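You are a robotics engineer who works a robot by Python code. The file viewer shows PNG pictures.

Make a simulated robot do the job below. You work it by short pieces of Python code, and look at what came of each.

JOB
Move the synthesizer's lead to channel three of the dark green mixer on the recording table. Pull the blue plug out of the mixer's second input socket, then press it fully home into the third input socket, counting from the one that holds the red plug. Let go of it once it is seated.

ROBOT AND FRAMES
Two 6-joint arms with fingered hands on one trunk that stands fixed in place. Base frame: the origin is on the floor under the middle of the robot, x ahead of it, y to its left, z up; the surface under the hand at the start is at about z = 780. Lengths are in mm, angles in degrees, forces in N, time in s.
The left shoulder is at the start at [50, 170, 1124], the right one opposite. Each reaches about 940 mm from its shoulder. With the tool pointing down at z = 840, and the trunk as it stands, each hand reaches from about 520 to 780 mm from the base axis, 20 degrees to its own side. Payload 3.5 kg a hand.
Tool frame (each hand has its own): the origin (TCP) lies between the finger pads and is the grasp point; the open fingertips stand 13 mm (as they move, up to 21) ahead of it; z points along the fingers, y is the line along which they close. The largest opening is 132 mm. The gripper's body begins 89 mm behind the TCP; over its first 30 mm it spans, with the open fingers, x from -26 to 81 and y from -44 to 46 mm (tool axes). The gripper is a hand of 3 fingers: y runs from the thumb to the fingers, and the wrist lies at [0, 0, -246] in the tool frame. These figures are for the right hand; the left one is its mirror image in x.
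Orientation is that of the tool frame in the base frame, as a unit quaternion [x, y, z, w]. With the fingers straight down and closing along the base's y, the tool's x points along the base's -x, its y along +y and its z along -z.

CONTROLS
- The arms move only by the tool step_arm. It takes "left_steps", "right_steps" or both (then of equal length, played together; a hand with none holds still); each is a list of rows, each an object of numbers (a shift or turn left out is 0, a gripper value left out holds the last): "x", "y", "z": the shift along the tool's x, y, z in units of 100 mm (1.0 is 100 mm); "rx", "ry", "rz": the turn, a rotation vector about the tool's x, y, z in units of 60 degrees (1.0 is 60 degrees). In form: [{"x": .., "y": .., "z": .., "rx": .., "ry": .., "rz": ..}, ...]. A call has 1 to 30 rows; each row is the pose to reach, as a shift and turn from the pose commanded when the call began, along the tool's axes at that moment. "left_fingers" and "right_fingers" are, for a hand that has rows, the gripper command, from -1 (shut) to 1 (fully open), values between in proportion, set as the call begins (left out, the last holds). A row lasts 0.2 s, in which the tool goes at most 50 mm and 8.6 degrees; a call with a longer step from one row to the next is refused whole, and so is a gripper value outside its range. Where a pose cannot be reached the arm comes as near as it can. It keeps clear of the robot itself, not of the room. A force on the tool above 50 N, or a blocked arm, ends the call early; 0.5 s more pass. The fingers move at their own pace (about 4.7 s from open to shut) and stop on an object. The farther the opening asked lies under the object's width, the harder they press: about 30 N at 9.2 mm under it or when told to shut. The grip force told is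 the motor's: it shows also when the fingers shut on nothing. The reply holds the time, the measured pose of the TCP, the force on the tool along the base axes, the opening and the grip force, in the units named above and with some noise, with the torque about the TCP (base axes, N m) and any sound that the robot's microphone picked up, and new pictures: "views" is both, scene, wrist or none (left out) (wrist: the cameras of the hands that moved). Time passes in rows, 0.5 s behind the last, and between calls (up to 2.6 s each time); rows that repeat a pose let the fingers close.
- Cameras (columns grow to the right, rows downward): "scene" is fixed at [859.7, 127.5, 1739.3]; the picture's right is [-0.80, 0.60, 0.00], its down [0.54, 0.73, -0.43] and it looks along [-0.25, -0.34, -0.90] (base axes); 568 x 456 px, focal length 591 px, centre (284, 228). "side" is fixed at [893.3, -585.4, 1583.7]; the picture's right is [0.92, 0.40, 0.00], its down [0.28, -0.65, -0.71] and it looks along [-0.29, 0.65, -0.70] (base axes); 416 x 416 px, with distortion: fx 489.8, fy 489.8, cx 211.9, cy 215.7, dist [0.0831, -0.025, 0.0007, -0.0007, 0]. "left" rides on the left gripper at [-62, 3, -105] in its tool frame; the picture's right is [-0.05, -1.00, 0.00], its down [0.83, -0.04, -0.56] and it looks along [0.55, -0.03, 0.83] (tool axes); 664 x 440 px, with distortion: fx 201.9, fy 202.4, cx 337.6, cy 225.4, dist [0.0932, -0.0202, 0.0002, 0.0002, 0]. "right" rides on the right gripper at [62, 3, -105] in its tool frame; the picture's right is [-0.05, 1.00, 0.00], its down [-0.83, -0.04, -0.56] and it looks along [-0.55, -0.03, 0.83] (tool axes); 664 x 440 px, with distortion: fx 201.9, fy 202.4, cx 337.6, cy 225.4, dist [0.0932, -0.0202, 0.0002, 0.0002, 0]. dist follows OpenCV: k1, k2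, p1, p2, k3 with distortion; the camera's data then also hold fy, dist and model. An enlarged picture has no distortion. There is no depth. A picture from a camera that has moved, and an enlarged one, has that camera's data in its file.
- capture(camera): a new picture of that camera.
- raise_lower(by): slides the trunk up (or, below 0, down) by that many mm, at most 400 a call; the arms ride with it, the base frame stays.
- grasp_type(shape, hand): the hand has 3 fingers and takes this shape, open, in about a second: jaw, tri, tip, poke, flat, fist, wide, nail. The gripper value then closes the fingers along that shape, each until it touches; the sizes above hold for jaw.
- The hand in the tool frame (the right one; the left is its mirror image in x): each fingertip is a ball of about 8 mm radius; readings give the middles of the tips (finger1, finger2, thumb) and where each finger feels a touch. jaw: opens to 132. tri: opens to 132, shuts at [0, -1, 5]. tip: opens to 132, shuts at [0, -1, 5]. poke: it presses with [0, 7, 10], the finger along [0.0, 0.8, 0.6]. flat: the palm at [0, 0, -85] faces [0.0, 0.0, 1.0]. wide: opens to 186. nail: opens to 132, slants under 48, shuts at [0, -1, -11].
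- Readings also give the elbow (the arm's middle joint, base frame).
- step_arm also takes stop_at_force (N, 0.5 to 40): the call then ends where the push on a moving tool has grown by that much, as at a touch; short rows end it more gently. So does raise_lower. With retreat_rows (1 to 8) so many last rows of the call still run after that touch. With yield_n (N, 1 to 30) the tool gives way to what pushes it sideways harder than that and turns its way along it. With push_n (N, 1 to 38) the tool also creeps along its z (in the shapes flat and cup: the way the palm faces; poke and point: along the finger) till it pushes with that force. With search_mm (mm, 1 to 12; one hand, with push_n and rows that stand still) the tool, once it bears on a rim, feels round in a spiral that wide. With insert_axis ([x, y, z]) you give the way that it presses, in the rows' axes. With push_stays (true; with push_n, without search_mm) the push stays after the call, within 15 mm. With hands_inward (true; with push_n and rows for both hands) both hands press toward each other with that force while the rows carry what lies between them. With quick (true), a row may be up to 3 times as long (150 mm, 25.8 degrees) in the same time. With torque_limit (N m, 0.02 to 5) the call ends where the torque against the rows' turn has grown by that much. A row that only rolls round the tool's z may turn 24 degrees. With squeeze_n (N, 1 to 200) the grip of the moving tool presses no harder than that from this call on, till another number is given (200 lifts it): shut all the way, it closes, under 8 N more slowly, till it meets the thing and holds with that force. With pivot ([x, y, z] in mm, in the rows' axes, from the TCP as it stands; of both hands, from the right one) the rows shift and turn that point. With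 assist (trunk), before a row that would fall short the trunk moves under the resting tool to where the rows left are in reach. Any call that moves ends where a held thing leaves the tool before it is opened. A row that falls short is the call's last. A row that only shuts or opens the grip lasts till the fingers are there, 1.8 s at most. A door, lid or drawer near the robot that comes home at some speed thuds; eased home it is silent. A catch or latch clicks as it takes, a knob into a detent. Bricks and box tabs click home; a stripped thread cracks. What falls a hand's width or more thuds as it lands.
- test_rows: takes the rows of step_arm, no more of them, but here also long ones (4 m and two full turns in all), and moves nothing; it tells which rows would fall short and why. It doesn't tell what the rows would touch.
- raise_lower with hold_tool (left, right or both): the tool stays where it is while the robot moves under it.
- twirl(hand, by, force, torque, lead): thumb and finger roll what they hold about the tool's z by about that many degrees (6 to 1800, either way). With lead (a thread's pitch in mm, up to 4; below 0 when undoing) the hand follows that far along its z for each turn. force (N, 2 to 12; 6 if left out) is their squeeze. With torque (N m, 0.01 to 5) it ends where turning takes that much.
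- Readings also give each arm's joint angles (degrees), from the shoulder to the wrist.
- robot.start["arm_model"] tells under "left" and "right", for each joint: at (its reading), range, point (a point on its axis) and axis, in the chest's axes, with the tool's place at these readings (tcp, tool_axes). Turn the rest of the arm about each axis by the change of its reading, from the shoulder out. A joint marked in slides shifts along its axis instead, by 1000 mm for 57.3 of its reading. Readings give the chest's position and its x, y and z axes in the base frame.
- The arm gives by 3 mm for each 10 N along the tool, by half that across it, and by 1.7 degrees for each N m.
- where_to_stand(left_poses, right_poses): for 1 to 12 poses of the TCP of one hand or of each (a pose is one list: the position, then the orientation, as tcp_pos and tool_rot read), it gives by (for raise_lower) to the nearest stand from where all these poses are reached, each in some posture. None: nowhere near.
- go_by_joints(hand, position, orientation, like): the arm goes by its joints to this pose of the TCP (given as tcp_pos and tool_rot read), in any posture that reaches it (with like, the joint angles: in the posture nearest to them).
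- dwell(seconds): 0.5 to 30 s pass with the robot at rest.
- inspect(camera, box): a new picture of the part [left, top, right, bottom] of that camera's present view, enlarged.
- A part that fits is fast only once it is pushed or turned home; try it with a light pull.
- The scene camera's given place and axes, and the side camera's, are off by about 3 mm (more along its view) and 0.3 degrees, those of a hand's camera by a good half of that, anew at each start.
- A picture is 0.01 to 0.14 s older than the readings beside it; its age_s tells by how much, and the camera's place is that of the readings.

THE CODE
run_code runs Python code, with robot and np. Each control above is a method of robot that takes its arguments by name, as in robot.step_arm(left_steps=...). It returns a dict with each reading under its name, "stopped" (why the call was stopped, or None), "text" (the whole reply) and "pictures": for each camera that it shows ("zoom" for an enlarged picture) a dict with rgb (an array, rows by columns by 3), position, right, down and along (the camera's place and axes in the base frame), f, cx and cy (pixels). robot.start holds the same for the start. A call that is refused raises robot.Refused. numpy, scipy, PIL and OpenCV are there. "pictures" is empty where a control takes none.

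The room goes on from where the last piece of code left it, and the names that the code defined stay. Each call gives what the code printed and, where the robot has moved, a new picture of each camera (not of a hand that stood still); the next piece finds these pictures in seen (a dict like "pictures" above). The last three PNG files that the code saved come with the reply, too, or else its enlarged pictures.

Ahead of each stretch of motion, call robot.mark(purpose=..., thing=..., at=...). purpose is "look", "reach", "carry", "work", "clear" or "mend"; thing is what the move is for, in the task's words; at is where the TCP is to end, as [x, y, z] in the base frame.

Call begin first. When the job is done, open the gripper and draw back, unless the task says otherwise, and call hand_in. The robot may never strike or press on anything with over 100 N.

Request:
begin()

```text
The code runs in /workdir/runs/start0.
clock: 0.0
left_tcp_pos: [638.4, 152.2, 1073.2]
left_tool_rot: [-0.001, 1.0, -0.001, 0.0]
left_contact_force: [0.5, -0.5, 0.7]
left_wrist_torque: [0.03, -0.01, 0.02]
left_width: 131.9
left_finger_force: 0.1
left_shape: jaw
left_fingertips: [[-12.3, 74.1, 4.7], [11.6, 74.4, 5.4], [0.0, -74.9, 3.5]]
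left_joint angles: [-1.7, 108.5, 0.0, 11.5, 0.0, -108.5, 91.7]
left_elbow: [541.4, 159.9, 1291.3]
right_tcp_pos: [579.4, -334.1, 1131.8]
right_tool_rot: [-0.001, 1.0, 0.001, -0.001]
right_contact_force: [0.2, 0.5, -1.0]
right_wrist_torque: [0.0, 0.04, 0.0]
right_width: 131.8
right_finger_force: 0.1
right_shape: jaw
right_fingertips: [[12.5, 74.5, 5.4], [-12.0, 74.2, 4.7], [0.3, -74.5, 2.7]]
right_joint angles: [17.2, 114.7, 0.0, 10.8, 0.0, -114.7, -107.2]
right_elbow: [491.3, -305.1, 1333.1]
trunk travel left (down, up): [-609.0, 101.0]
chest position: [1.6, -0.1, 1123.3]
chest axes: [[1.0, -0.0002, -0.0003], [0.0002, 1.0, 0.0002], [0.0003, -0.0002, 1.0]]
at 0 s; pictures: scene, right, left, side
```

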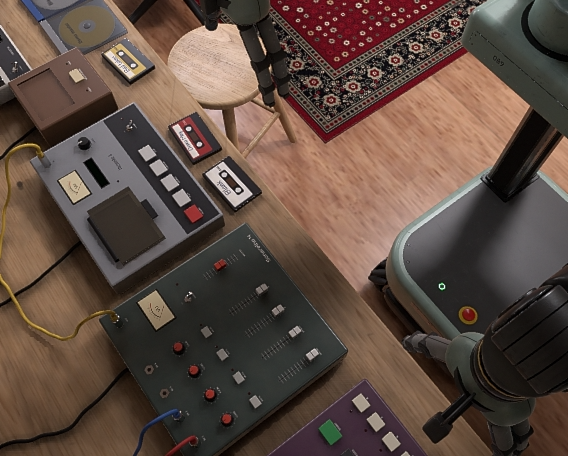

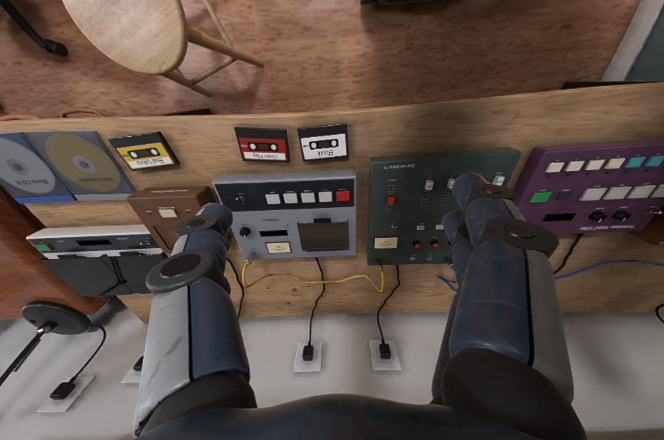

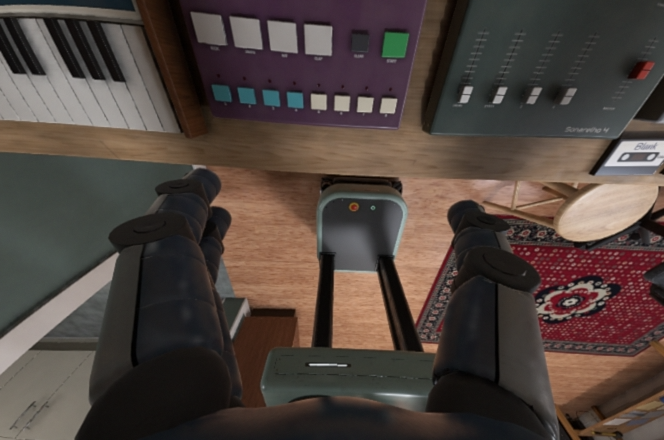

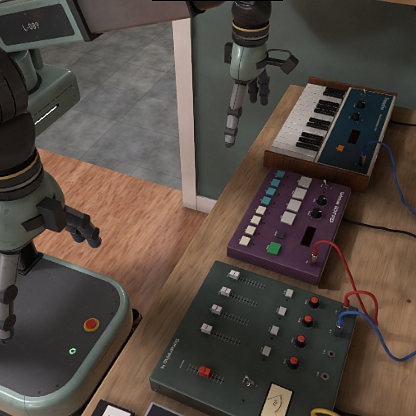

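```python
import json
print(robot.start.keys())
print(robot.start['text'])
print(json.dumps(robot.start['arm_model'],default=str)[:4000])
for k,v in robot.start['pictures'].items():
    print(k,{a:(b if a!='rgb' else b.shape) for a,b in v.items()})
a=robot.inspect(camera='scene',box=[120,345,230,455])
b=robot.inspect(camera='side',box=[295,285,395,385])
print(a['text']);print(b['text'])
for r in (a,b):
    print({a:(b if a!='rgb' else b.shape) for a,b in r['pictures']['zoom'].items()})
```

```text
dict_keys(['stopped', 'text', 'clock', 'left_tcp_pos', 'left_tool_rot', 'left_contact_force', 'left_wrist_torque', 'left_width', 'left_finger_force', 'left_shape', 'left_fingertips', 'left_joint angles', 'left_elbow', 'right_tcp_pos', 'right_tool_rot', 'right_contact_force', 'right_wrist_torque', 'right_width', 'right_finger_force', 'right_shape', 'right_fingertips', 'right_joint angles', 'right_elbow', 'trunk travel left (down, up)', 'chest position', 'chest axes', 'pictures', 'arm_model'])
clock: 0.0
left_tcp_pos: [638.4, 152.2, 1073.2]
left_tool_rot: [-0.001, 1.0, -0.001, 0.0]
left_contact_force: [0.5, -0.5, 0.7]
left_wrist_torque: [0.03, -0.01, 0.02]
left_width: 131.9
left_finger_force: 0.1
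left_shape: jaw
left_fingertips: [[-12.3, 74.1, 4.7], [11.6, 74.4, 5.4], [0.0, -74.9, 3.5]]
left_joint angles: [-1.7, 108.5, 0.0, 11.5, 0.0, -108.5, 91.7]
left_elbow: [541.4, 159.9, 1291.3]
right_tcp_pos: [579.4, -334.1, 1131.8]
right_tool_rot: [-0.001, 1.0, 0.001, -0.001]
right_contact_force: [0.2, 0.5, -1.0]
right_wrist_torque: [0.0, 0.04, 0.0]
right_width: 131.8
right_finger_force: 0.1
right_shape: jaw
right_fingertips: [[12.5, 74.5, 5.4], [-12.0, 74.2, 4.7], [0.3, -74.5, 2.7]]
right_joint angles: [17.2, 114.7, 0.0, 10.8, 0.0, -114.7, -107.2]
right_elbow: [491.3, -305.1, 1333.1]
trunk travel left (down, up): [-609.0, 101.0]
chest position: [1.6, -0.1, 1123.3]
chest axes: [[1.0, -0.0002, -0.0003], [0.0002, 1.0, 0.0002], [0.0003, -0.0002, 1.0]]
{"left": {"at": [-1.74, 108.49, 0.01, 11.45, 0.0, -108.49, 91.73], "range": [[-107.0, 107.0], [38.0, 138.0], [0.0, 0.0], [0.0, 16.0], [-164.0, 164.0], [-115.0, 115.0], [-172.0, 172.0]], "point": [[49.7, 170.2, -129.3], [49.7, 170.2, 0.7], [334.1, 161.6, 95.9], [542.5, 155.3, 165.7], [542.5, 155.3, 165.7], [637.3, 152.4, 197.4], [637.3, 152.4, 132.4]], "axis": [[-0.0003, 0.0002, 1.0], [-0.0304, -0.9995, 0.0002], [0.0, 0.0, 0.0], [0.9479, -0.0288, 0.3174], [-0.9479, 0.0288, -0.3174], [-0.0304, -0.9995, 0.0001], [-0.0003, 0.0002, 1.0]], "slides": [false, false, false, true, false, false, false], "tcp": [637.3, 152.3, -48.9], "tool_axes": [[-1.0, 0.0002, -0.0003], [0.0002, 1.0, -0.0002], [0.0003, -0.0002, -1.0]]}, "right": {"at": [17.25, 114.73, 0.0, 10.82, 0.0, -114.73, -107.24], "range": [[-107.0, 107.0], [38.0, 138.0], [0.0, 0.0], [0.0, 16.0], [-164.0, 164.0], [-115.0, 115.0], [-172.0, 172.0]], "point": [[49.7, -169.8, -129.2], [49.7, -169.8, 0.8], [309.9, -250.6, 126.3], [491.1, -306.8, 213.8], [491.1, -306.8, 213.8], [577.8, -333.7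, 255.6], [577.8, -333.7, 190.6]], "axis": [[0.0003, -0.0002, -1.0], [-0.2965, -0.955, 0.0001], [0.0, 0.0, 0.0], [0.8673, -0.2693, 0.4186], [0.8673, -0.2693, 0.4186], [-0.2966, -0.955, 0.0002], [0.0003, -0.0003, -1.0]], "slides": [false, false, false, true, false, false, false], "tcp": [577.9, -333.8, 9.3], "tool_axes": [[-1.0, 0.0002, -0.0003], [0.0002, 1.0, -0.0003], [0.0003, -0.0003, -1.0]]}}
scene {'position': array([ 859.7,  127.5, 1739.3]), 'right': array([-0.8023,  0.597 ,  0.    ]), 'down': array([ 0.5402,  0.7259, -0.4257]), 'along': array([-0.2542, -0.3415, -0.9049]), 'f': 591.3, 'cx': 284.0, 'cy': 228.0, 'age_s': 0.097, 'rgb': (456, 568, 3)}
right {'position': array([ 516.5, -331.5, 1236.8]), 'right': array([ 0.051 ,  0.9987, -0.0014]), 'down': array([ 0.8316, -0.0418,  0.5538]), 'along': array([ 0.553 , -0.0294, -0.8327]), 'f': 201.9, 'cx': 337.6, 'cy': 225.4, 'fy': 202.4, 'dist': array([ 0.0932, -0.0202,  0.0002,  0.0002,  0.    ]), 'model': 'radial', 'age_s': 0.106, 'rgb': (440, 664, 3)}
left {'position': array([ 701. ,  154. , 1178.5]), 'right': array([ 5.190e-02, -9.987e-01, -6.000e-04]), 'down': array([-0.8297, -0.0434,  0.5565]), 'along': array([-0.5557, -0.0284, -0.8308]), 'f': 201.9, 'cx': 337.6, 'cy': 225.4, 'fy': 202.4, 'dist': array([ 0.0932, -0.0202,  0.0002,  0.0002,  0.    ]), 'model': 'radial', 'age_s': 0.108, 'rgb': (440, 664, 3)}
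side {'position': array([ 893.3, -585.4, 1583.7]), 'right': array([0.9158, 0.4016, 0.    ]), 'down': array([ 0.2828, -0.6451, -0.7098]), 'along': array([-0.2851,  0.6501, -0.7044]), 'f': 489.8, 'cx': 211.9, 'cy': 215.7, 'fy': 489.8, 'dist': array([ 0.0831, -0.025 ,  0.0007, -0.0007,  0.    ]), 'model': 'radial', 'age_s': 0.098, 'rgb': (416, 416, 3)}
4.15 times; it has an f, cx and cy of its own
4.21 times; it has an f, cx and cy of its own
{'position': array([ 859.7,  127.5, 1739.3]), 'right': array([-0.8023,  0.597 ,  0.    ]), 'down': array([ 0.5402,  0.7259, -0.4257]), 'along': array([-0.2542, -0.3415, -0.9049]), 'f': 2451.2, 'cx': 735.9, 'cy': -485.0, 'age_s': 0.097, 'rgb': (456, 568, 3)}
{'position': array([ 893.3, -585.4, 1583.7]), 'right': array([0.9158, 0.4016, 0.    ]), 'down': array([ 0.2828, -0.6451, -0.7098]), 'along': array([-0.2851,  0.6501, -0.7044]), 'f': 2060.5, 'cx': -345.6, 'cy': -287.9, 'age_s': 0.098, 'rgb': (416, 416, 3)}
at 0 s; pictures: 002_zoom.png, 003_zoom.png
```

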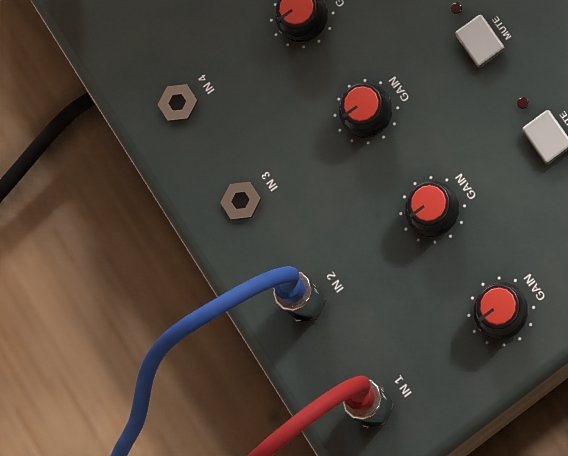

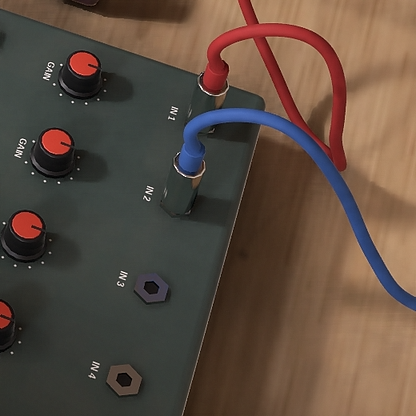

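```python
from PIL import Image
import cv2
from scipy.spatial.transform import Rotation as Rot
def ray(p,u,v):
    if 'dist' in p:
        K=np.array([[p['f'],0,p['cx']],[0,p.get('fy',p['f']),p['cy']],[0,0,1]])
        x,y=cv2.undistortPoints(np.array([[[u,v]]],float),K,np.array(p['dist']))[0,0]
    else:
        x,y=(u-p['cx'])/p['f'],(v-p['cy'])/p.get('fy',p['f'])
    d=p['along']+x*p['right']+y*p['down']
    return np.array(p['position'],float),d/np.linalg.norm(d)
def tri(*rays):
    A=np.zeros((3,3));b=np.zeros(3)
    for o,d in rays:
        M=np.eye(3)-np.outer(d,d);A+=M;b+=M@o
    x=np.linalg.solve(A,b)
    return x,[round(float(np.linalg.norm(np.cross(x-o,d))),2) for o,d in rays]
def proj(p,X):
    q=np.array(X,float)-p['position']
    x,y,z=q@p['right'],q@p['down'],q@p['along']
    x/=z;y/=z
    if 'dist' in p:
        k1,k2,p1,p2,k3=p['dist'];r2=x*x+y*y;s=1+k1*r2+k2*r2*r2+k3*r2**3
        x,y=x*s+2*p1*x*y+p2*(r2+2*x*x),y*s+p1*(r2+2*y*y)+2*p2*x*y
    return np.array([p['f']*x+p['cx'],p.get('fy',p['f'])*y+p['cy']])
def atz(p,u,v,z):
    o,d=ray(p,u,v);return o+d*(z-o[2])/d[2]
def save(p,name,s=2):
    im=Image.fromarray(p['rgb']);im.resize((im.width*s,im.height*s),Image.BICUBIC).save(name)
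A=a['pictures']['zoom'];B=b['pictures']['zoom']
np.set_printoptions(precision=2,suppress=True)
for n,pa,pb in [('in4',(177,102.5),(124.5,379.5)),('in3',(240.5,200.5),(151.5,288)),('knob3',(360,102),(29,227)),('knob2',(428,202),(56,144)),('knob1',(497,305),(85,65)),('blue ring',(292,291),(189,163)),('red ring',(362,401),(213,84))]:
    print(n,tri(ray(A,*pa),ray(B,*pb)))
a2=robot.inspect(camera='scene',box=[145,380,215,450]);b2=robot.inspect(camera='side',box=[308,295,372,365])
A2=a2['pictures']['zoom'];B2=b2['pictures']['zoom']
save(A2,'A2.png');save(B2,'B2.png')
```

```text
in4 (array([ 909.37, -149.77,  820.2 ]), [3.46, 3.46])
in3 (array([ 909.3 , -105.42,  819.46]), [3.41, 3.41])
knob3 (array([ 855.26, -106.26,  832.02]), [2.83, 2.83])
knob2 (array([854.72, -61.7 , 830.65]), [3.2, 3.2])
knob1 (array([855.04, -17.11, 831.12]), [3.0, 3.0])
blue ring (array([909.25, -60.92, 848.7 ]), [3.65, 3.65])
red ring (array([909.54, -16.14, 846.54]), [3.65, 3.65])
at 0 s; pictures: A2.png, B2.png
```

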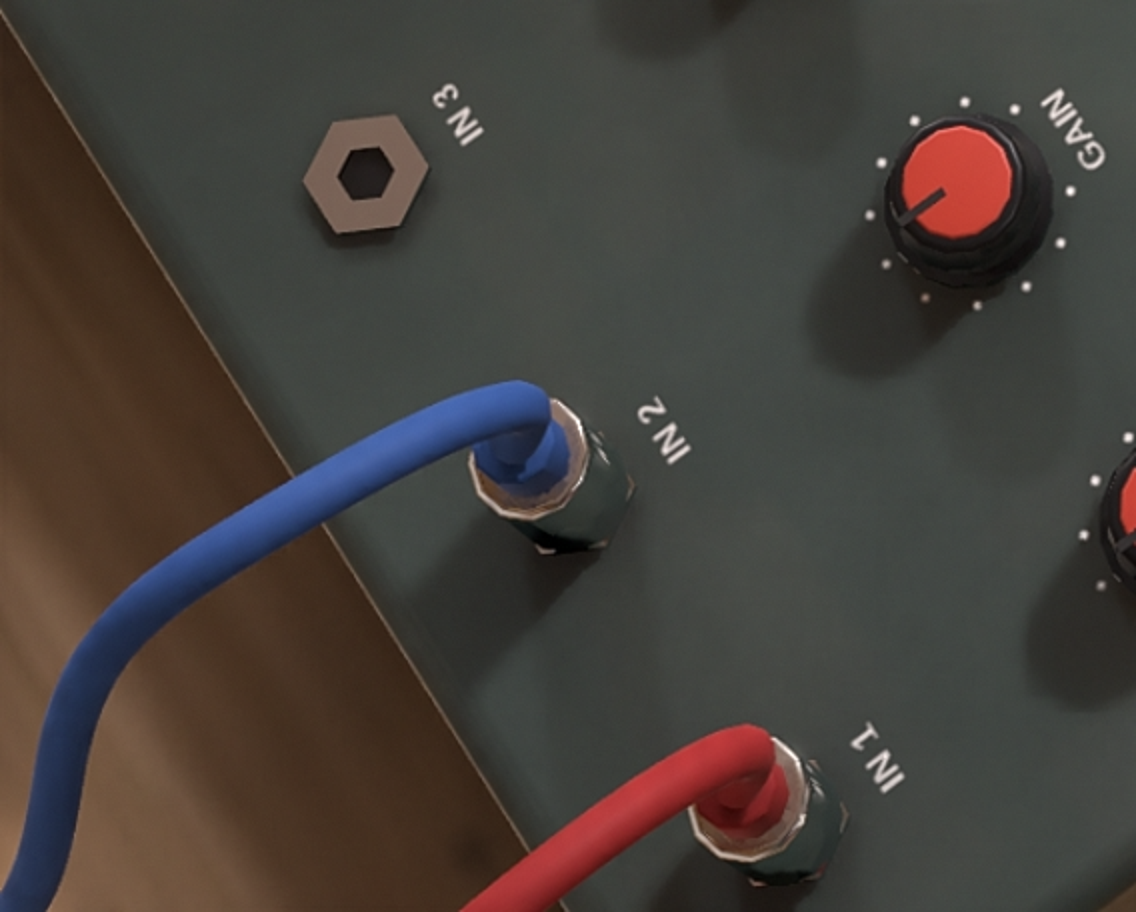

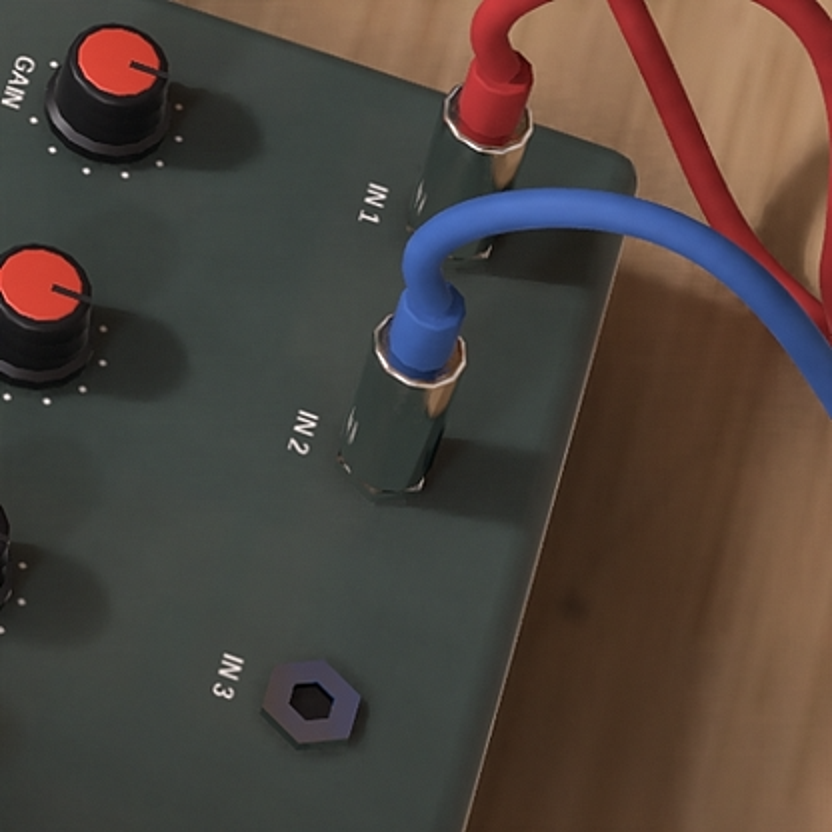

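```python
c=robot.inspect(camera='right',box=[375,215,485,290]);C=c['pictures']['zoom'];save(C,'C.png')
d=robot.inspect(camera='side',box=[190,0,340,150]);save(d['pictures']['zoom'],'D.png')
e=robot.inspect(camera='side',box=[0,170,180,350]);save(e['pictures']['zoom'],'E.png')
```

```text
at 0 s; pictures: C.png, D.png, E.png
```

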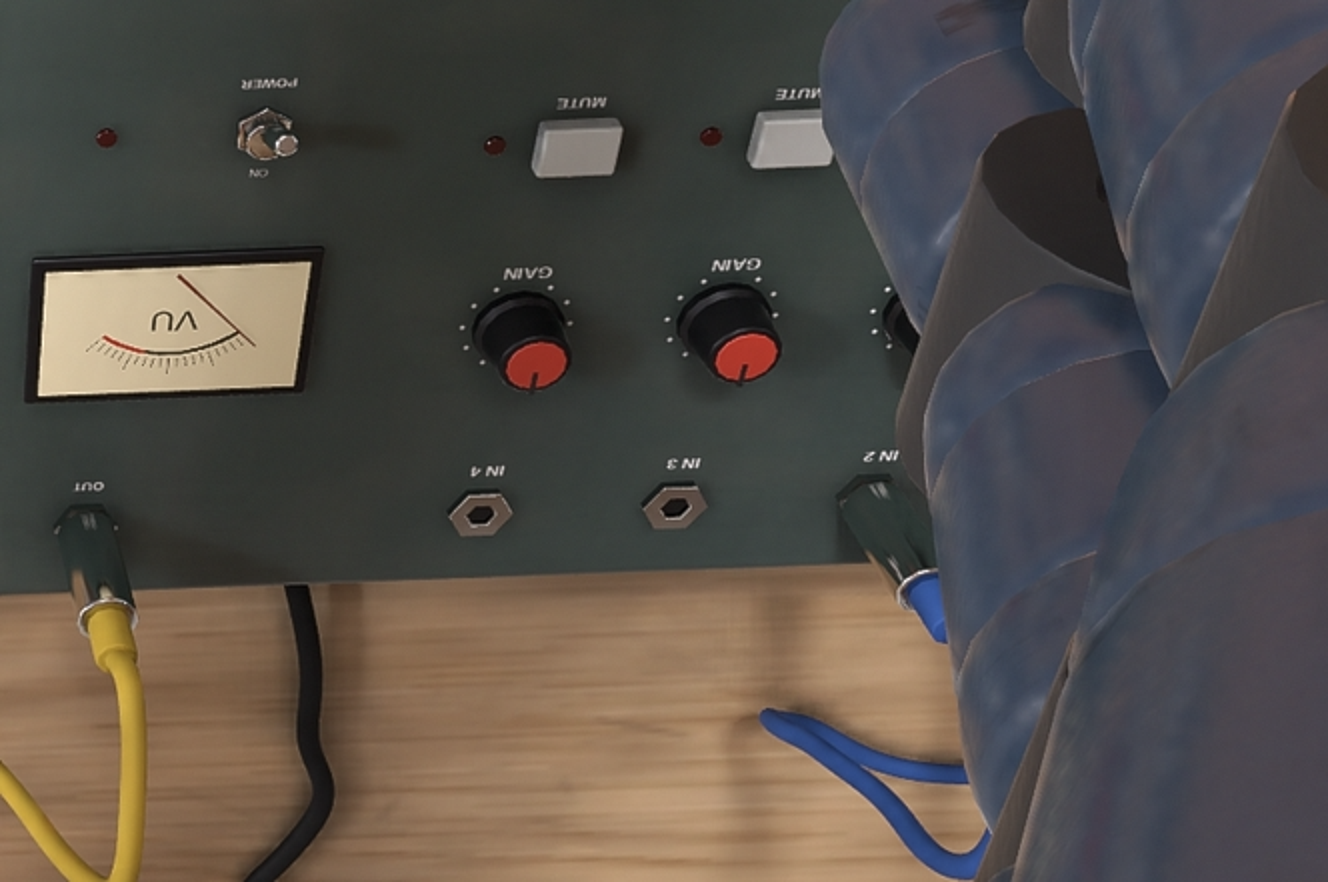

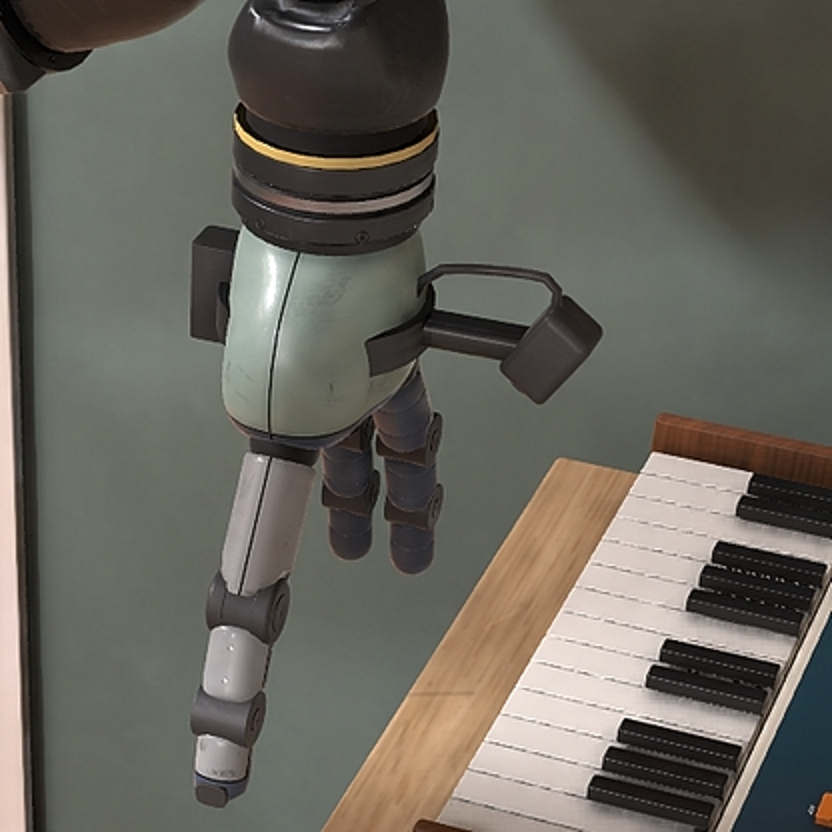

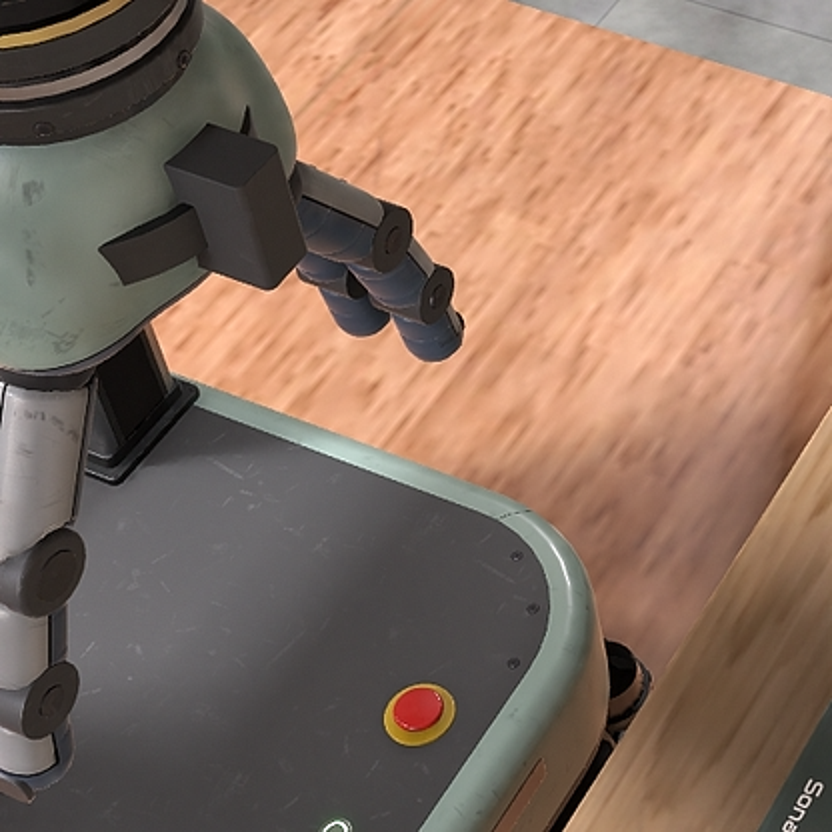

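```python
d=robot.inspect(camera='side',box=[146,130,416,416]);SIDE0=d['pictures']['zoom'];save(SIDE0,'D.png')
e=robot.inspect(camera='scene',box=[70,215,370,456]);SCENE0=e['pictures']['zoom'];save(SCENE0,'E.png')
e=robot.inspect(camera='scene',box=[180,0,330,120]);save(e['pictures']['zoom'],'F.png')
```

```text
at 0 s; pictures: D.png, E.png, F.png
```

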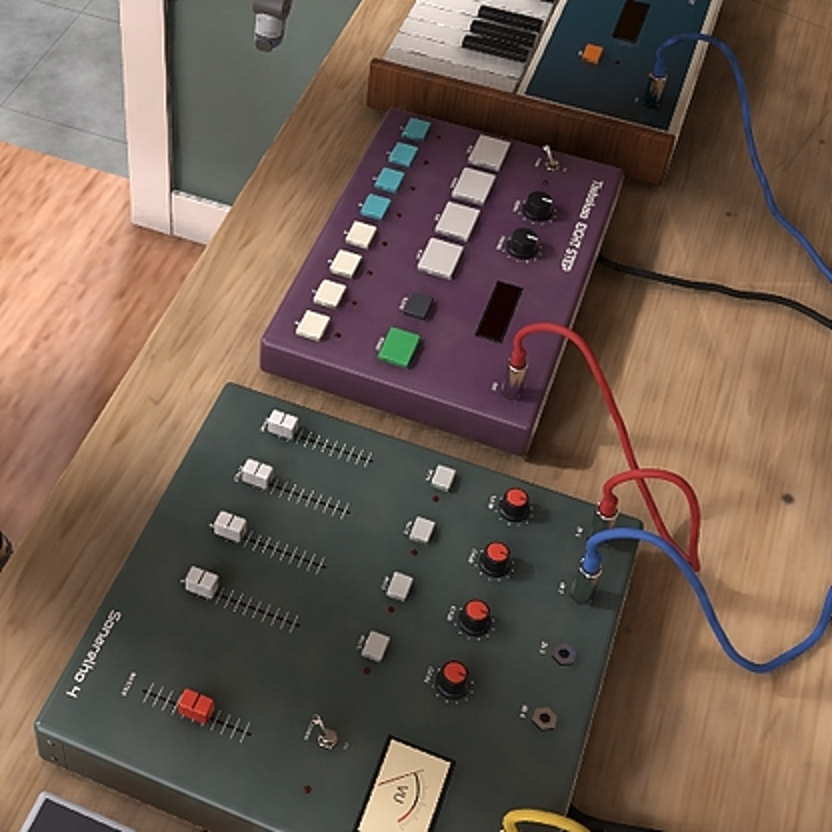

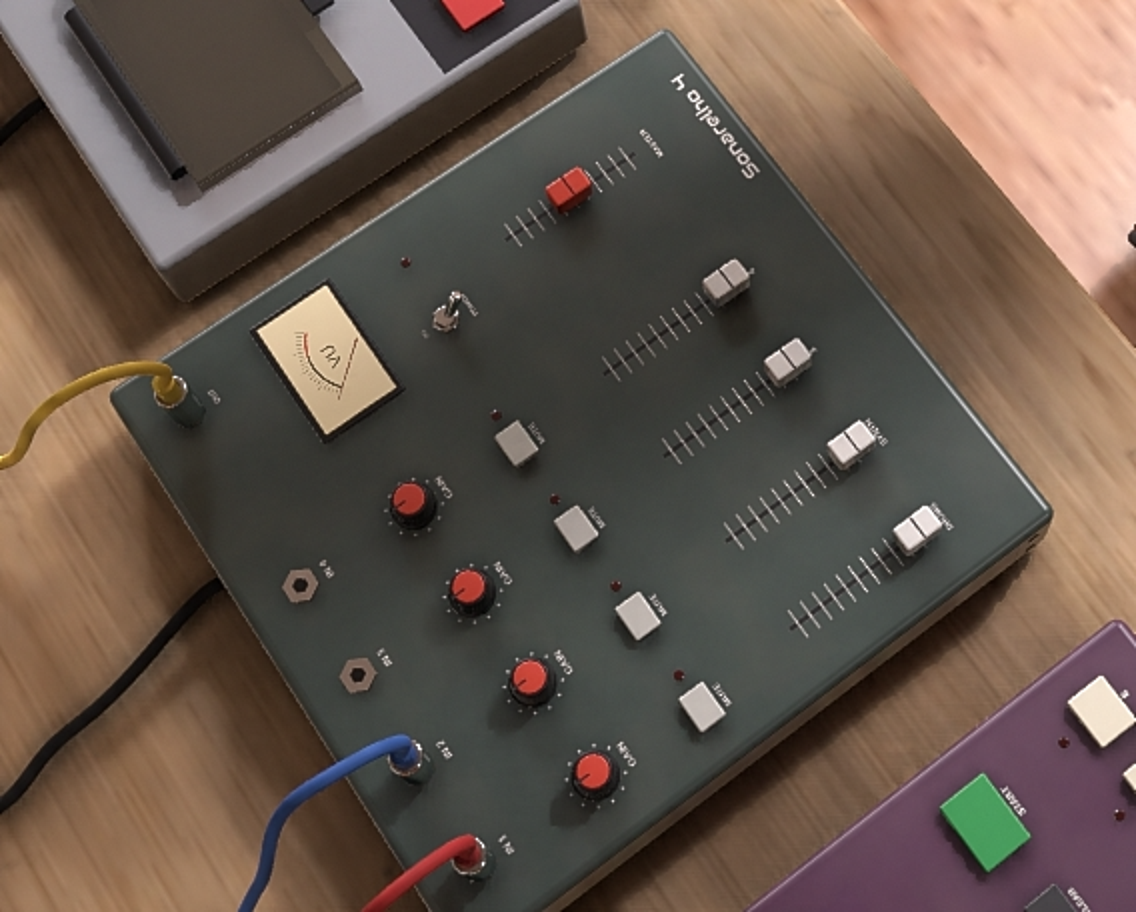

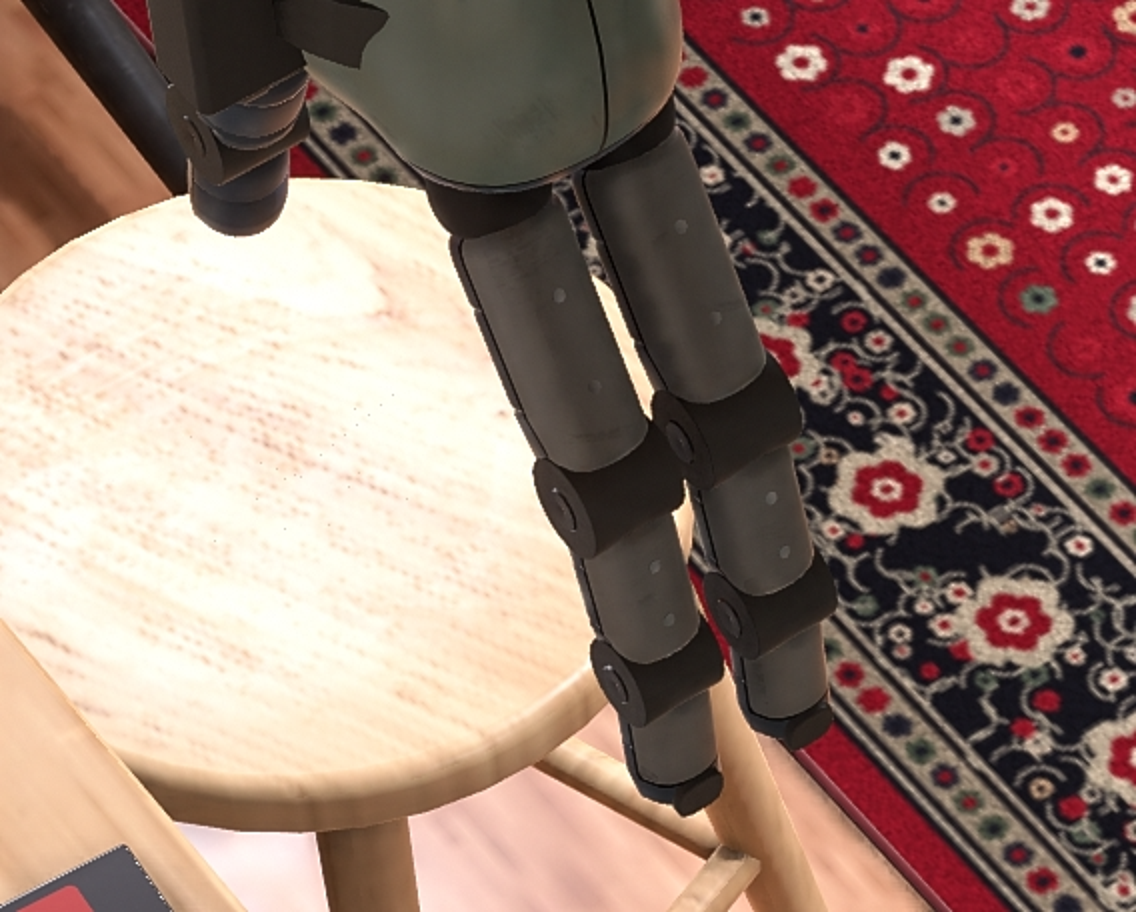

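```python
h=lambda u,v:(u/2,v/2)
pts={'in4':[(A,(177,102.5)),(B,(124.5,379.5)),(C,h(480,514))],
'in3':[(A2,h(366,173.5)),(B2,h(312,701.5)),(C,h(675,508))],
'knob3':[(A,(360,102)),(B,(29,227)),(C,h(747,357))]}
for n,l in pts.items():
    rs=[ray(p,*uv) for p,uv in l]
    print(n,tri(*rs),tri(rs[0],rs[2]),tri(rs[1],rs[2]))
# heights from the side camera alone, relative to in3
z0=819.5
p3=atz(B2,*h(312,701.5),z0);p4=atz(B,124.5,379.5,z0);p2=2*p3-p4
print(p3,p4,p2)
for dz in (0,26,28,30,32,38,40,42,44): print(dz,2*proj(B2,p2+[0,0,dz]))
print('px per mm',2*B2['f']/((p2+[0,0,30]-B2['position'])@B2['along']))
p3=atz(A2,*h(366,173.5),z0);p4=atz(A,177,102.5,z0);print(p3,p4,p3-p4)
p3=atz(C,*h(675,508),z0);p4=atz(C,*h(480,514),z0);print(p3,p4,p3-p4)
AM=robot.start['arm_model']
def fk(q,hand='right',chest=np.array([1.6,-0.1,1123.3])):
    m=AM[hand];P=np.array(m['tcp'],float);R=np.array(m['tool_axes']).T
    for i in reversed(range(7)):
        d=q[i]-m['at'][i];ax=np.array(m['axis'][i]);pt=np.array(m['point'][i])
        if np.linalg.norm(ax)<.5: continue
        ax=ax/np.linalg.norm(ax)
        if m['slides'][i]: P=P+ax*d/57.3*1000
        else:
            Q=Rot.from_rotvec(ax*np.radians(d)).as_matrix();P=pt+Q@(P-pt);R=Q@R
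    return P+chest,R
from scipy.optimize import least_squares
def ik(P,R,q0,hand='right'):
    def f(q):
        p,r=fk(q,hand);return np.r_[p-P,200*Rot.from_matrix(r@R.T).as_rotvec(),q[2]]
    s=least_squares(f,q0);return s.x,s.cost
def Rtool(th,yaw=0):
    t=np.radians(th);z=np.array([np.cos(t),0,-np.sin(t)]);x=np.array([np.sin(t),0,np.cos(t)])
    return Rot.from_euler('z',yaw,degrees=True).as_matrix()@np.c_[x,np.cross(z,x),z]
q0=np.array(AM['right']['at'])
for th in (25,28,35,40):
  for yaw in (0,7):
    for P in ([850,-61,900],[909,-61,840],[909,-61,885],[909,-105,885],[909,-105,840]):
        print(th,yaw,P,ik(np.array(P),Rtool(th,yaw),[-5,80,0,14,0,-20,90])[0])
```

```text
in4 (array([ 909.5 , -149.42,  822.41]), [3.23, 3.95, 1.29]) (array([ 912.15, -148.43,  821.71]), [0.94, 0.94]) (array([ 906.02, -151.62,  826.28]), [1.63, 1.63])
in3 (array([ 909.43, -105.13,  822.51]), [3.13, 4.07, 1.6]) (array([ 911.9 , -103.9 ,  822.33]), [0.94, 0.94]) (array([ 905.95, -107.82,  826.6 ]), [1.88, 1.88])
knob3 (array([ 855.31, -105.51,  834.51]), [2.77, 3.5, 2.05]) (array([ 857.09, -104.25,  834.92]), [1.45, 1.45]) (array([ 852.8 , -107.17,  837.25]), [2.16, 2.16])
[ 905.91 -105.58  819.5 ] [ 905.93 -149.63  819.5 ] [905.9  -61.53 819.5 ]
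0 [384.05 456.09]
26 [415.95 359.22]
28 [418.46 351.59]
30 [420.98 343.95]
32 [423.51 336.27]
38 [431.14 313.1 ]
40 [433.7  305.32]
42 [436.27 297.52]
44 [438.85 289.69]
px per mm 6.892279498797798
[ 912.69 -105.35  819.5 ] [ 912.87 -149.87  819.5 ] [-0.18 44.52  0.  ]
[ 913.79 -101.78  819.5 ] [ 913.43 -146.86  819.5 ] [ 0.36 45.08  0.  ]
25 0 [850, -61, 900] [-10.71  78.42   0.    10.19 -35.54 -16.83 128.96]
25 0 [909, -61, 840] [ -9.74  74.38  -0.    14.24 -42.57 -13.09 135.99]
25 0 [909, -61, 885] [ -9.73  78.16  -0.    13.62 -33.59 -16.07 126.71]
25 0 [909, -105, 885] [ -5.83  78.05   0.    13.29 -22.06 -14.18 113.95]
25 0 [909, -105, 840] [ -5.84  74.24  -0.    13.91 -29.59 -10.75 121.65]
25 7 [850, -61, 900] [ -8.05  78.37  -0.    10.03  -4.06 -13.42  94.41]
25 7 [909, -61, 840] [-7.31 74.32 -0.   14.1  -1.69 -9.34 91.82]
25 7 [909, -61, 885] [ -7.31  78.11  -0.    13.49  -1.2  -13.13  91.32]
25 7 [909, -105, 885] [ -3.38  78.04  -0.    13.26  14.23 -13.5   74.64]
25 7 [909, -105, 840] [-3.38 74.22  0.   13.88 19.6  -9.84 69.16]
28 0 [850, -61, 900] [-10.6   79.61  -0.    10.38 -27.99 -20.24 121.55]
28 0 [909, -61, 840] [ -9.65  75.46   0.    14.38 -32.05 -16.18 125.61]
28 0 [909, -61, 885] [ -9.65  79.24  -0.    13.81 -26.31 -19.48 119.58]
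28 0 [909, -105, 885] [ -5.78  79.14  -0.    13.48 -16.71 -17.99 108.68]
28 0 [909, -105, 840] [ -5.78  75.33  -0.    14.05 -20.95 -14.38 113.1 ]
28 7 [850, -61, 900] [ -8.04  79.56   0.    10.23  -3.   -17.6   93.37]
28 7 [909, -61, 840] [ -7.31  75.41   0.    14.25  -1.13 -13.43  91.27]
28 7 [909, -61, 885] [ -7.31  79.2    0.    13.68  -0.88 -17.22  91.01]
28 7 [909, -105, 885] [ -3.41  79.13  -0.    13.45  10.63 -17.47  78.18]
28 7 [909, -105, 840] [ -3.41  75.32  -0.    14.02  13.48 -13.74  75.23]
35 0 [850, -61, 900] [-10.33  82.23  -0.    11.03 -17.7  -28.85 111.61]
35 0 [909, -61, 840] [ -9.42  77.88   0.    14.9  -18.89 -24.43 112.76]
35 0 [909, -61, 885] [ -9.42  81.63   0.    14.44 -16.56 -28.01 110.17]
35 0 [909, -105, 885] [ -5.64  81.56   0.    14.12 -10.17 -27.07 102.34]
35 0 [909, -105, 840] [ -5.64  77.77  -0.    14.58 -11.7  -23.36 104.03]
35 7 [850, -61, 900] [ -8.01  82.2    0.    10.89  -1.78 -27.23  92.18]
35 7 [909, -61, 840] [ -7.3   77.84   0.    14.79  -0.6  -22.86  90.75]
35 7 [909, -61, 885] [ -7.3   81.6    0.    14.33  -0.52 -26.62  90.66]
35 7 [909, -105, 885] [ -3.5   81.55  -0.    14.09   6.4  -26.76  82.29]
35 7 [909, -105, 840] [ -3.5   77.76  -0.    14.55   7.38 -23.    81.21]
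40 0 [850, -61, 900] [-10.11  83.94   0.    11.64 -13.49 -35.15 107.65]
40 0 [909, -61, 840] [ -9.24  79.49  -0.    15.44 -13.95 -30.62 108.05]
40 0 [909, -61, 885] [ -9.24  83.2   -0.    15.05 -12.6  -34.24 106.46]
40 0 [909, -105, 885] [ -5.53  83.14  -0.    14.73  -7.66 -33.53  99.98]
40 0 [909, -105, 840] [ -5.53  79.4   -0.    15.12  -8.52 -29.82 100.98]
40 7 [850, -61, 900] [ -7.99  83.92   0.    11.51  -1.33 -33.95  91.76]
40 7 [909, -61, 840] [ -7.29  79.46   0.    15.33  -0.43 -29.47  90.58]
40 7 [909, -61, 885] [ -7.29  83.18   0.    14.94  -0.39 -33.2   90.53]
40 7 [909, -105, 885] [ -3.57  83.14  -0.    14.7    4.82 -33.3   83.78]
40 7 [909, -105, 840] [ -3.57  79.39  -0.    15.1    5.36 -29.57  83.15]
at 0 s; pictures: none, as the robot has not moved
```

```python
RG=Rtool(35,0)
G=np.array([910.5,-60.5,839.])
PRE=G-60*RG[:,2]
def rows_for(P0,R0,poses):
    out=[]
    for P,R in poses:
        d=R0.T@(np.array(P)-P0)/100;rv=Rot.from_matrix(R0.T@R).as_rotvec(degrees=True)/60
        out.append(dict(zip(['x','y','z','rx','ry','rz'],map(float,np.r_[d,rv]))))
    return out
def pose(r): return np.array(r['right_tcp_pos'],float),Rot.from_quat(r['right_tool_rot']).as_matrix()
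def show(r):
    print('\n'.join(l for l in r['text'].split('\n') if not l.startswith(('left_','chest axes','trunk travel','right_elbow'))),'\nstopped:',r['stopped'])
robot.mark(purpose='reach',thing='blue plug',at=G.tolist())
r=robot.grasp_type(shape='tip',hand='right');show(r)
P0,R0=pose(r)
q1=ik(PRE,RG,[-10,80,0,11,-17,-28,111])[0];print(q1)
N=30
v=np.minimum(np.minimum(np.arange(1,N+1)/2.5,np.arange(N,0,-1)/4.),1);s=np.cumsum(v)/v.sum()
poses=[fk(q0+(q1-q0)*t) for t in s]
pp,rp=P0,R0
for P,R in poses:
    print(P,round(np.linalg.norm(P-pp),1),round(np.degrees(Rot.from_matrix(rp.T@R).magnitude()),2));pp,rp=P,R
rows=rows_for(P0,R0,poses)
print(robot.test_rows(right_steps=rows)['text'])
```

```text
clock: 0.9
right_tcp_pos: [579.7, -334.2, 1131.8]
right_tool_rot: [-0.001, 1.0, 0.001, -0.001]
right_contact_force: [-0.2, -0.6, -0.7]
right_wrist_torque: [0.04, 0.01, 0.03]
right_width: 131.8
right_finger_force: 0.1
right_shape: tip
right_fingertips: [[12.5, 74.5, 5.4], [-12.0, 74.2, 4.7], [0.3, -74.5, 2.7]]
right_joint angles: [17.3, 114.7, 0.0, 10.8, 0.0, -114.7, -107.3]
chest position: [1.6, -0.1, 1123.3] 
stopped: None
[-10.19  79.96   0.    11.9  -18.82 -26.65 112.85]
[ 585.83 -332.94 1127.88] 7.4 3.18
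[ 598.38 -330.81 1118.53] 15.8 5.98
[ 613.85 -327.73 1106.98] 19.6 7.44
[ 629.07 -324.16 1095.61] 19.3 7.4
[ 644.03 -320.09 1084.41] 19.1 7.35
[ 658.71 -315.5  1073.4 ] 18.9 7.31
[ 673.08 -310.39 1062.58] 18.7 7.26
[ 687.14 -304.73 1051.95] 18.5 7.22
[ 700.86 -298.52 1041.52] 18.3 7.18
[ 714.21 -291.73 1031.28] 18.1 7.14
[ 727.18 -284.37 1021.24] 18.0 7.11
[ 739.75 -276.41 1011.4 ] 17.8 7.07
[ 751.87 -267.85 1001.74] 17.7 7.04
[ 763.54 -258.69  992.28] 17.6 7.01
[ 774.71 -248.92  983.01] 17.5 6.98
[ 785.37 -238.54  973.93] 17.4 6.96
[ 795.48 -227.54  965.02] 17.4 6.94
[ 805.   -215.94  956.29] 17.4 6.92
[ 813.91 -203.73  947.72] 17.4 6.91
[ 822.17 -190.92  939.32] 17.4 6.9
[ 829.75 -177.53  931.07] 17.5 6.9
[ 836.61 -163.57  922.98] 17.5 6.9
[ 842.72 -149.06  915.02] 17.6 6.9
[ 848.05 -134.01  907.19] 17.8 6.91
[ 852.55 -118.46  899.49] 17.9 6.93
[ 856.19 -102.43  891.91] 18.1 6.94
[858.95 -85.96 884.43] 18.3 6.97
[860.42 -73.34 878.9 ] 13.9 5.24
[861.1  -64.8  875.24] 9.3 3.5
[861.35 -60.5  873.41] 4.7 1.76
right hand would fall short: row 30 (row 30: joint 3 at its end (1 is at the shoulder); short by 4.0 mm and 276.0 degrees; another posture of the arm reaches the last pose; with assist the robot looks for a place from which the rows are in reach)
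right fingertips at the last pose, as now bent (base frame): [[872.0, -135.0, 882.0], [858.0, -135.0, 862.0], [864.0, 14.0, 872.0]]
at 1 s; pictures: scene, side
```

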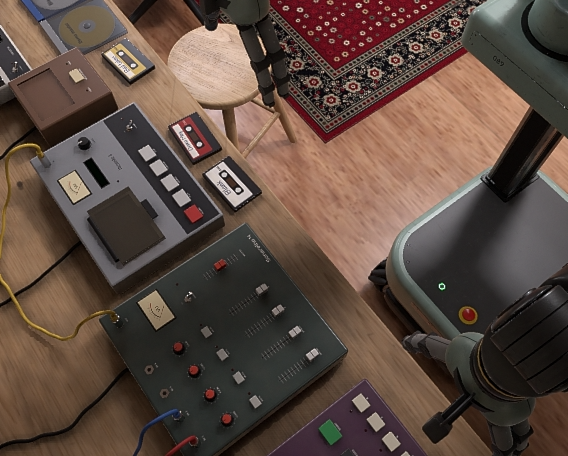

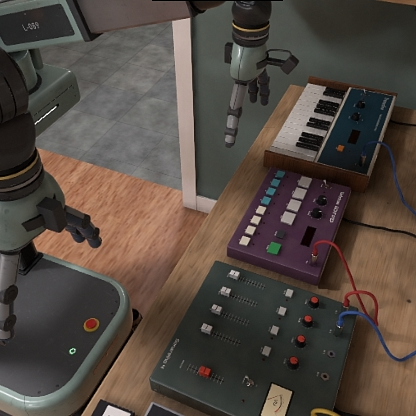

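```python
def rows_for(P0,R0,poses):
    out=[];prev=np.zeros(3)
    for P,R in poses:
        d=R0.T@(np.array(P)-P0)/100;rv=Rot.from_matrix(R0.T@R).as_rotvec(degrees=True)
        n=np.linalg.norm(rv)
        if n>90:
            alt=rv*(n-360)/n
            if np.linalg.norm(alt-prev)<np.linalg.norm(rv-prev): rv=alt
        prev=rv
        out.append(dict(zip(['x','y','z','rx','ry','rz'],map(float,np.r_[d,rv/60]))))
    return out
RG=Rtool(31,2)
PRE=G-75*RG[:,2]+[0,0,4]
q1=ik(PRE,RG,[-10,80,0,11,-17,-28,111])[0];print(PRE,q1)
N=28
v=np.minimum(np.minimum(np.arange(1,N+1)/2.5,np.arange(N,0,-1)/4.),1);s=np.cumsum(v)/v.sum()
poses=[]
for t in s:
    P,R=fk(q0+(q1-q0)*t)
    c1=P0+[90,110,-50];c2=PRE-110*RG[:,2]+[0,-20,15]
    poses.append(((1-t)**3*P0+3*t*(1-t)**2*c1+3*t*t*(1-t)*c2+t**3*PRE,R))
pp,rp=P0,R0;q=q0
for P,R in poses:
    q=ik(P,R,q)[0]
    print(P,round(np.linalg.norm(P-pp),1),round(np.degrees(Rot.from_matrix(rp.T@R).magnitude()),2),q);pp,rp=P,R
rows=rows_for(P0,R0,poses);print(rows[-2:])
print(robot.test_rows(right_steps=rows)['text'])
```

```text
[846.25 -62.74 881.63] [ -9.69  78.96   0.    10.52 -18.46 -21.21 111.29]
[ 583.9  -329.04 1129.41] 7.1 3.41 [  16.52  114.5    -0.     10.69   -0.29 -113.6  -103.53]
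[ 592.26 -318.62 1124.3 ] 14.3 6.45 [  15.    114.13   -0.     10.43   -0.92 -111.45  -96.08]
[ 602.66 -305.42 1117.32] 18.2 8.01 [  13.08  113.56    0.     10.11   -1.77 -108.67  -86.79]
[ 613.   -292.08 1109.73] 18.5 7.96 [  11.17  112.88    0.      9.79   -2.68 -105.79  -77.53]
[ 623.29 -278.64 1101.59] 18.8 7.9 [   9.26  112.07    0.      9.48   -3.65 -102.83  -68.3 ]
[ 633.55 -265.16 1092.93] 19.0 7.85 [  7.37 111.15   0.     9.19  -4.67 -99.76 -59.09]
[ 643.77 -251.68 1083.8 ] 19.2 7.8 [  5.52 110.12  -0.     8.91  -5.73 -96.61 -49.91]
[ 653.96 -238.26 1074.27] 19.4 7.75 [  3.71 108.97  -0.     8.66  -6.82 -93.36 -40.76]
[ 664.14 -224.95 1064.36] 19.5 7.71 [  1.96 107.71  -0.     8.43  -7.95 -90.03 -31.64]
[ 674.3  -211.8  1054.13] 19.5 7.67 [  0.28 106.36   0.     8.23  -9.09 -86.62 -22.54]
[ 684.46 -198.86 1043.63] 19.5 7.63 [ -1.32 104.92  -0.     8.07 -10.24 -83.12 -13.49]
[ 694.61 -186.18 1032.9 ] 19.5 7.59 [ -2.82 103.39  -0.     7.93 -11.41 -79.54  -4.47]
[ 704.78 -173.81 1021.99] 19.4 7.56 [ -4.22 101.79  -0.     7.84 -12.57 -75.89   4.5 ]
[ 714.95 -161.8  1010.96] 19.2 7.53 [ -5.51 100.13  -0.     7.78 -13.73 -72.17  13.43]
[ 725.15 -150.2   999.85] 19.0 7.5 [ -6.68  98.42   0.     7.76 -14.88 -68.38  22.3 ]
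[ 735.38 -139.06  988.7 ] 18.8 7.49 [ -7.72  96.67  -0.     7.78 -16.02 -64.53  31.11]
[ 745.65 -128.44  977.56] 18.5 7.47 [ -8.63  94.89   0.     7.84 -17.12 -60.61  39.84]
[ 755.95 -118.38  966.49] 18.2 7.47 [ -9.39  93.1    0.     7.94 -18.17 -56.64  48.48]
[ 766.31 -108.93  955.52] 17.8 7.46 [-10.01  91.3    0.     8.09 -19.17 -52.61  57.01]
[ 776.72 -100.15  944.72] 17.4 7.47 [-10.48  89.52  -0.     8.27 -20.08 -48.53  65.41]
[787.2  -92.08 934.12] 16.9 7.48 [-10.79  87.76  -0.     8.5  -20.86 -44.4   73.63]
[797.74 -84.78 923.77] 16.5 7.49 [-10.95  86.03  -0.     8.77 -21.48 -40.23  81.63]
[808.37 -78.29 913.72] 16.0 7.52 [-10.95  84.35  -0.     9.08 -21.83 -36.02  89.33]
[819.07 -72.67 904.03] 15.5 7.55 [-10.79  82.72  -0.     9.44 -21.82 -31.79  96.6 ]
[829.87 -67.97 894.73] 15.0 7.58 [-10.47  81.16   0.     9.84 -21.23 -27.54 103.26]
[838.03 -65.07 888.04] 10.9 5.71 [-10.12  80.03  -0.    10.17 -20.22 -24.36 107.66]
[843.51 -63.46 883.73] 7.2 3.82 [ -9.84  79.31   0.    10.4  -19.15 -22.25 110.18]
[846.25 -62.74 881.63] 3.5 1.92 [ -9.69  78.96  -0.    10.52 -18.46 -21.21 111.29]
[{'x': -2.648416524567233, 'y': 2.697194419279474, 'z': 2.4807686794563812, 'rx': -1.4435736597955795, 'ry': -0.011798712410536415, 'rz': 2.5721279994238113}, {'x': -2.6759384500233057, 'y': 2.704218994648873, 'z': 2.5017987721847033, 'rx': -1.4658344450405172, 'ry': 0.021446704231520175, 'rz': 2.5849243766994716}]
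every row is in reach
right fingertips at the last pose, as now bent (base frame): [[859.0, -137.0, 890.0], [846.0, -138.0, 870.0], [847.0, 11.0, 880.0]]
at 1 s; pictures: scene, side
```

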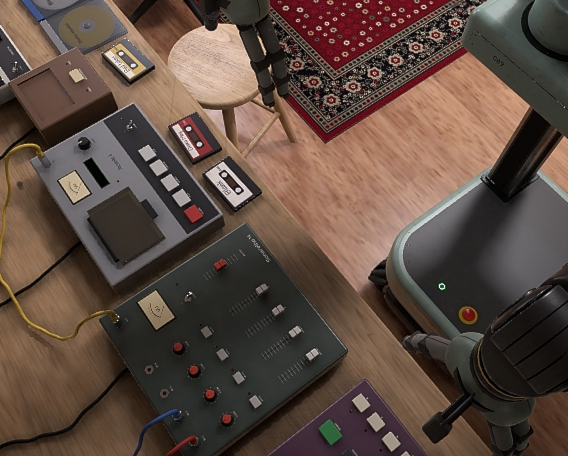

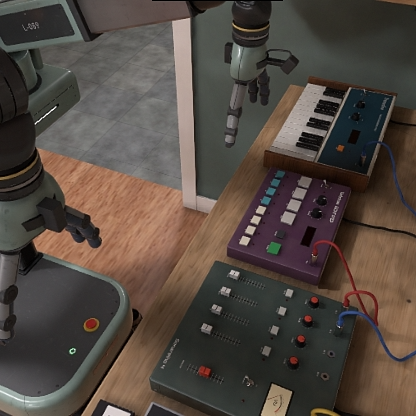

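```python
gv=lambda w: w/66-1
robot.mark(purpose='reach',thing='blue plug',at=G.tolist())
r=robot.step_arm(right_steps=rows,right_fingers=gv(30));show(r)
CP,CR=poses[-1]
r1=r
```

```text
clock: 7.6
right_tcp_pos: [846.6, -63.8, 881.3]
right_tool_rot: [0.871, 0.016, 0.492, -0.007]
right_contact_force: [0.5, -0.2, 0.4]
right_wrist_torque: [0.0, 0.03, 0.01]
right_width: 28.4
right_finger_force: 0.0
right_shape: tip
right_fingertips: [[11.9, 22.6, 6.0], [-11.7, 23.0, 6.8], [-0.6, -23.3, 3.9]]
right_joint angles: [-9.7, 79.0, 0.0, 10.5, -18.8, -21.3, 111.5]
right joints allow a turn about the tool's z of: [60.0, -280.0]
chest position: [1.7, 0.2, 1123.3] 
stopped: None
at 8 s; pictures: scene, right, side
```

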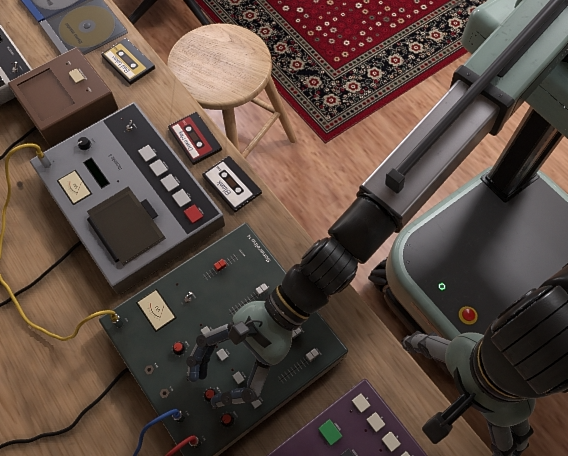

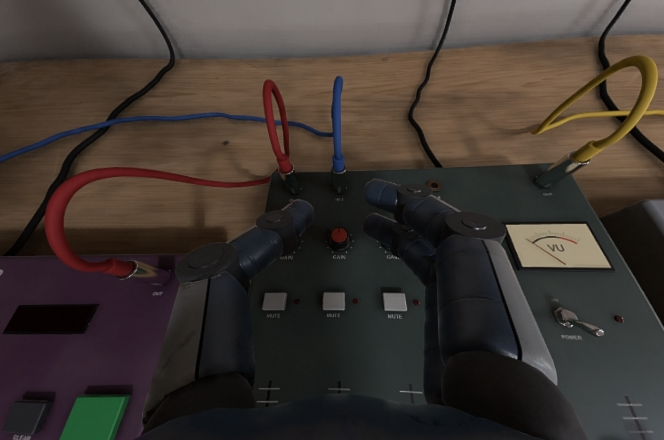

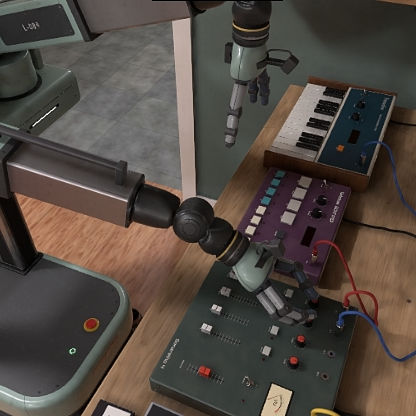

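```python
W1=seen['right']
def zoom(cam,box,name=None,s=2):
    p=robot.inspect(camera=cam,box=[int(round(x)) for x in box])['pictures']['zoom']
    if name: save(p,name,s)
    return p
H1=zoom('right',[270,135,400,221],'H1.png')
S1=zoom('scene',[140,310,290,450],'S1.png')
D1=zoom('side',[250,255,370,375],'D1.png')
```

```text
at 8 s; pictures: H1.png, S1.png, D1.png
```

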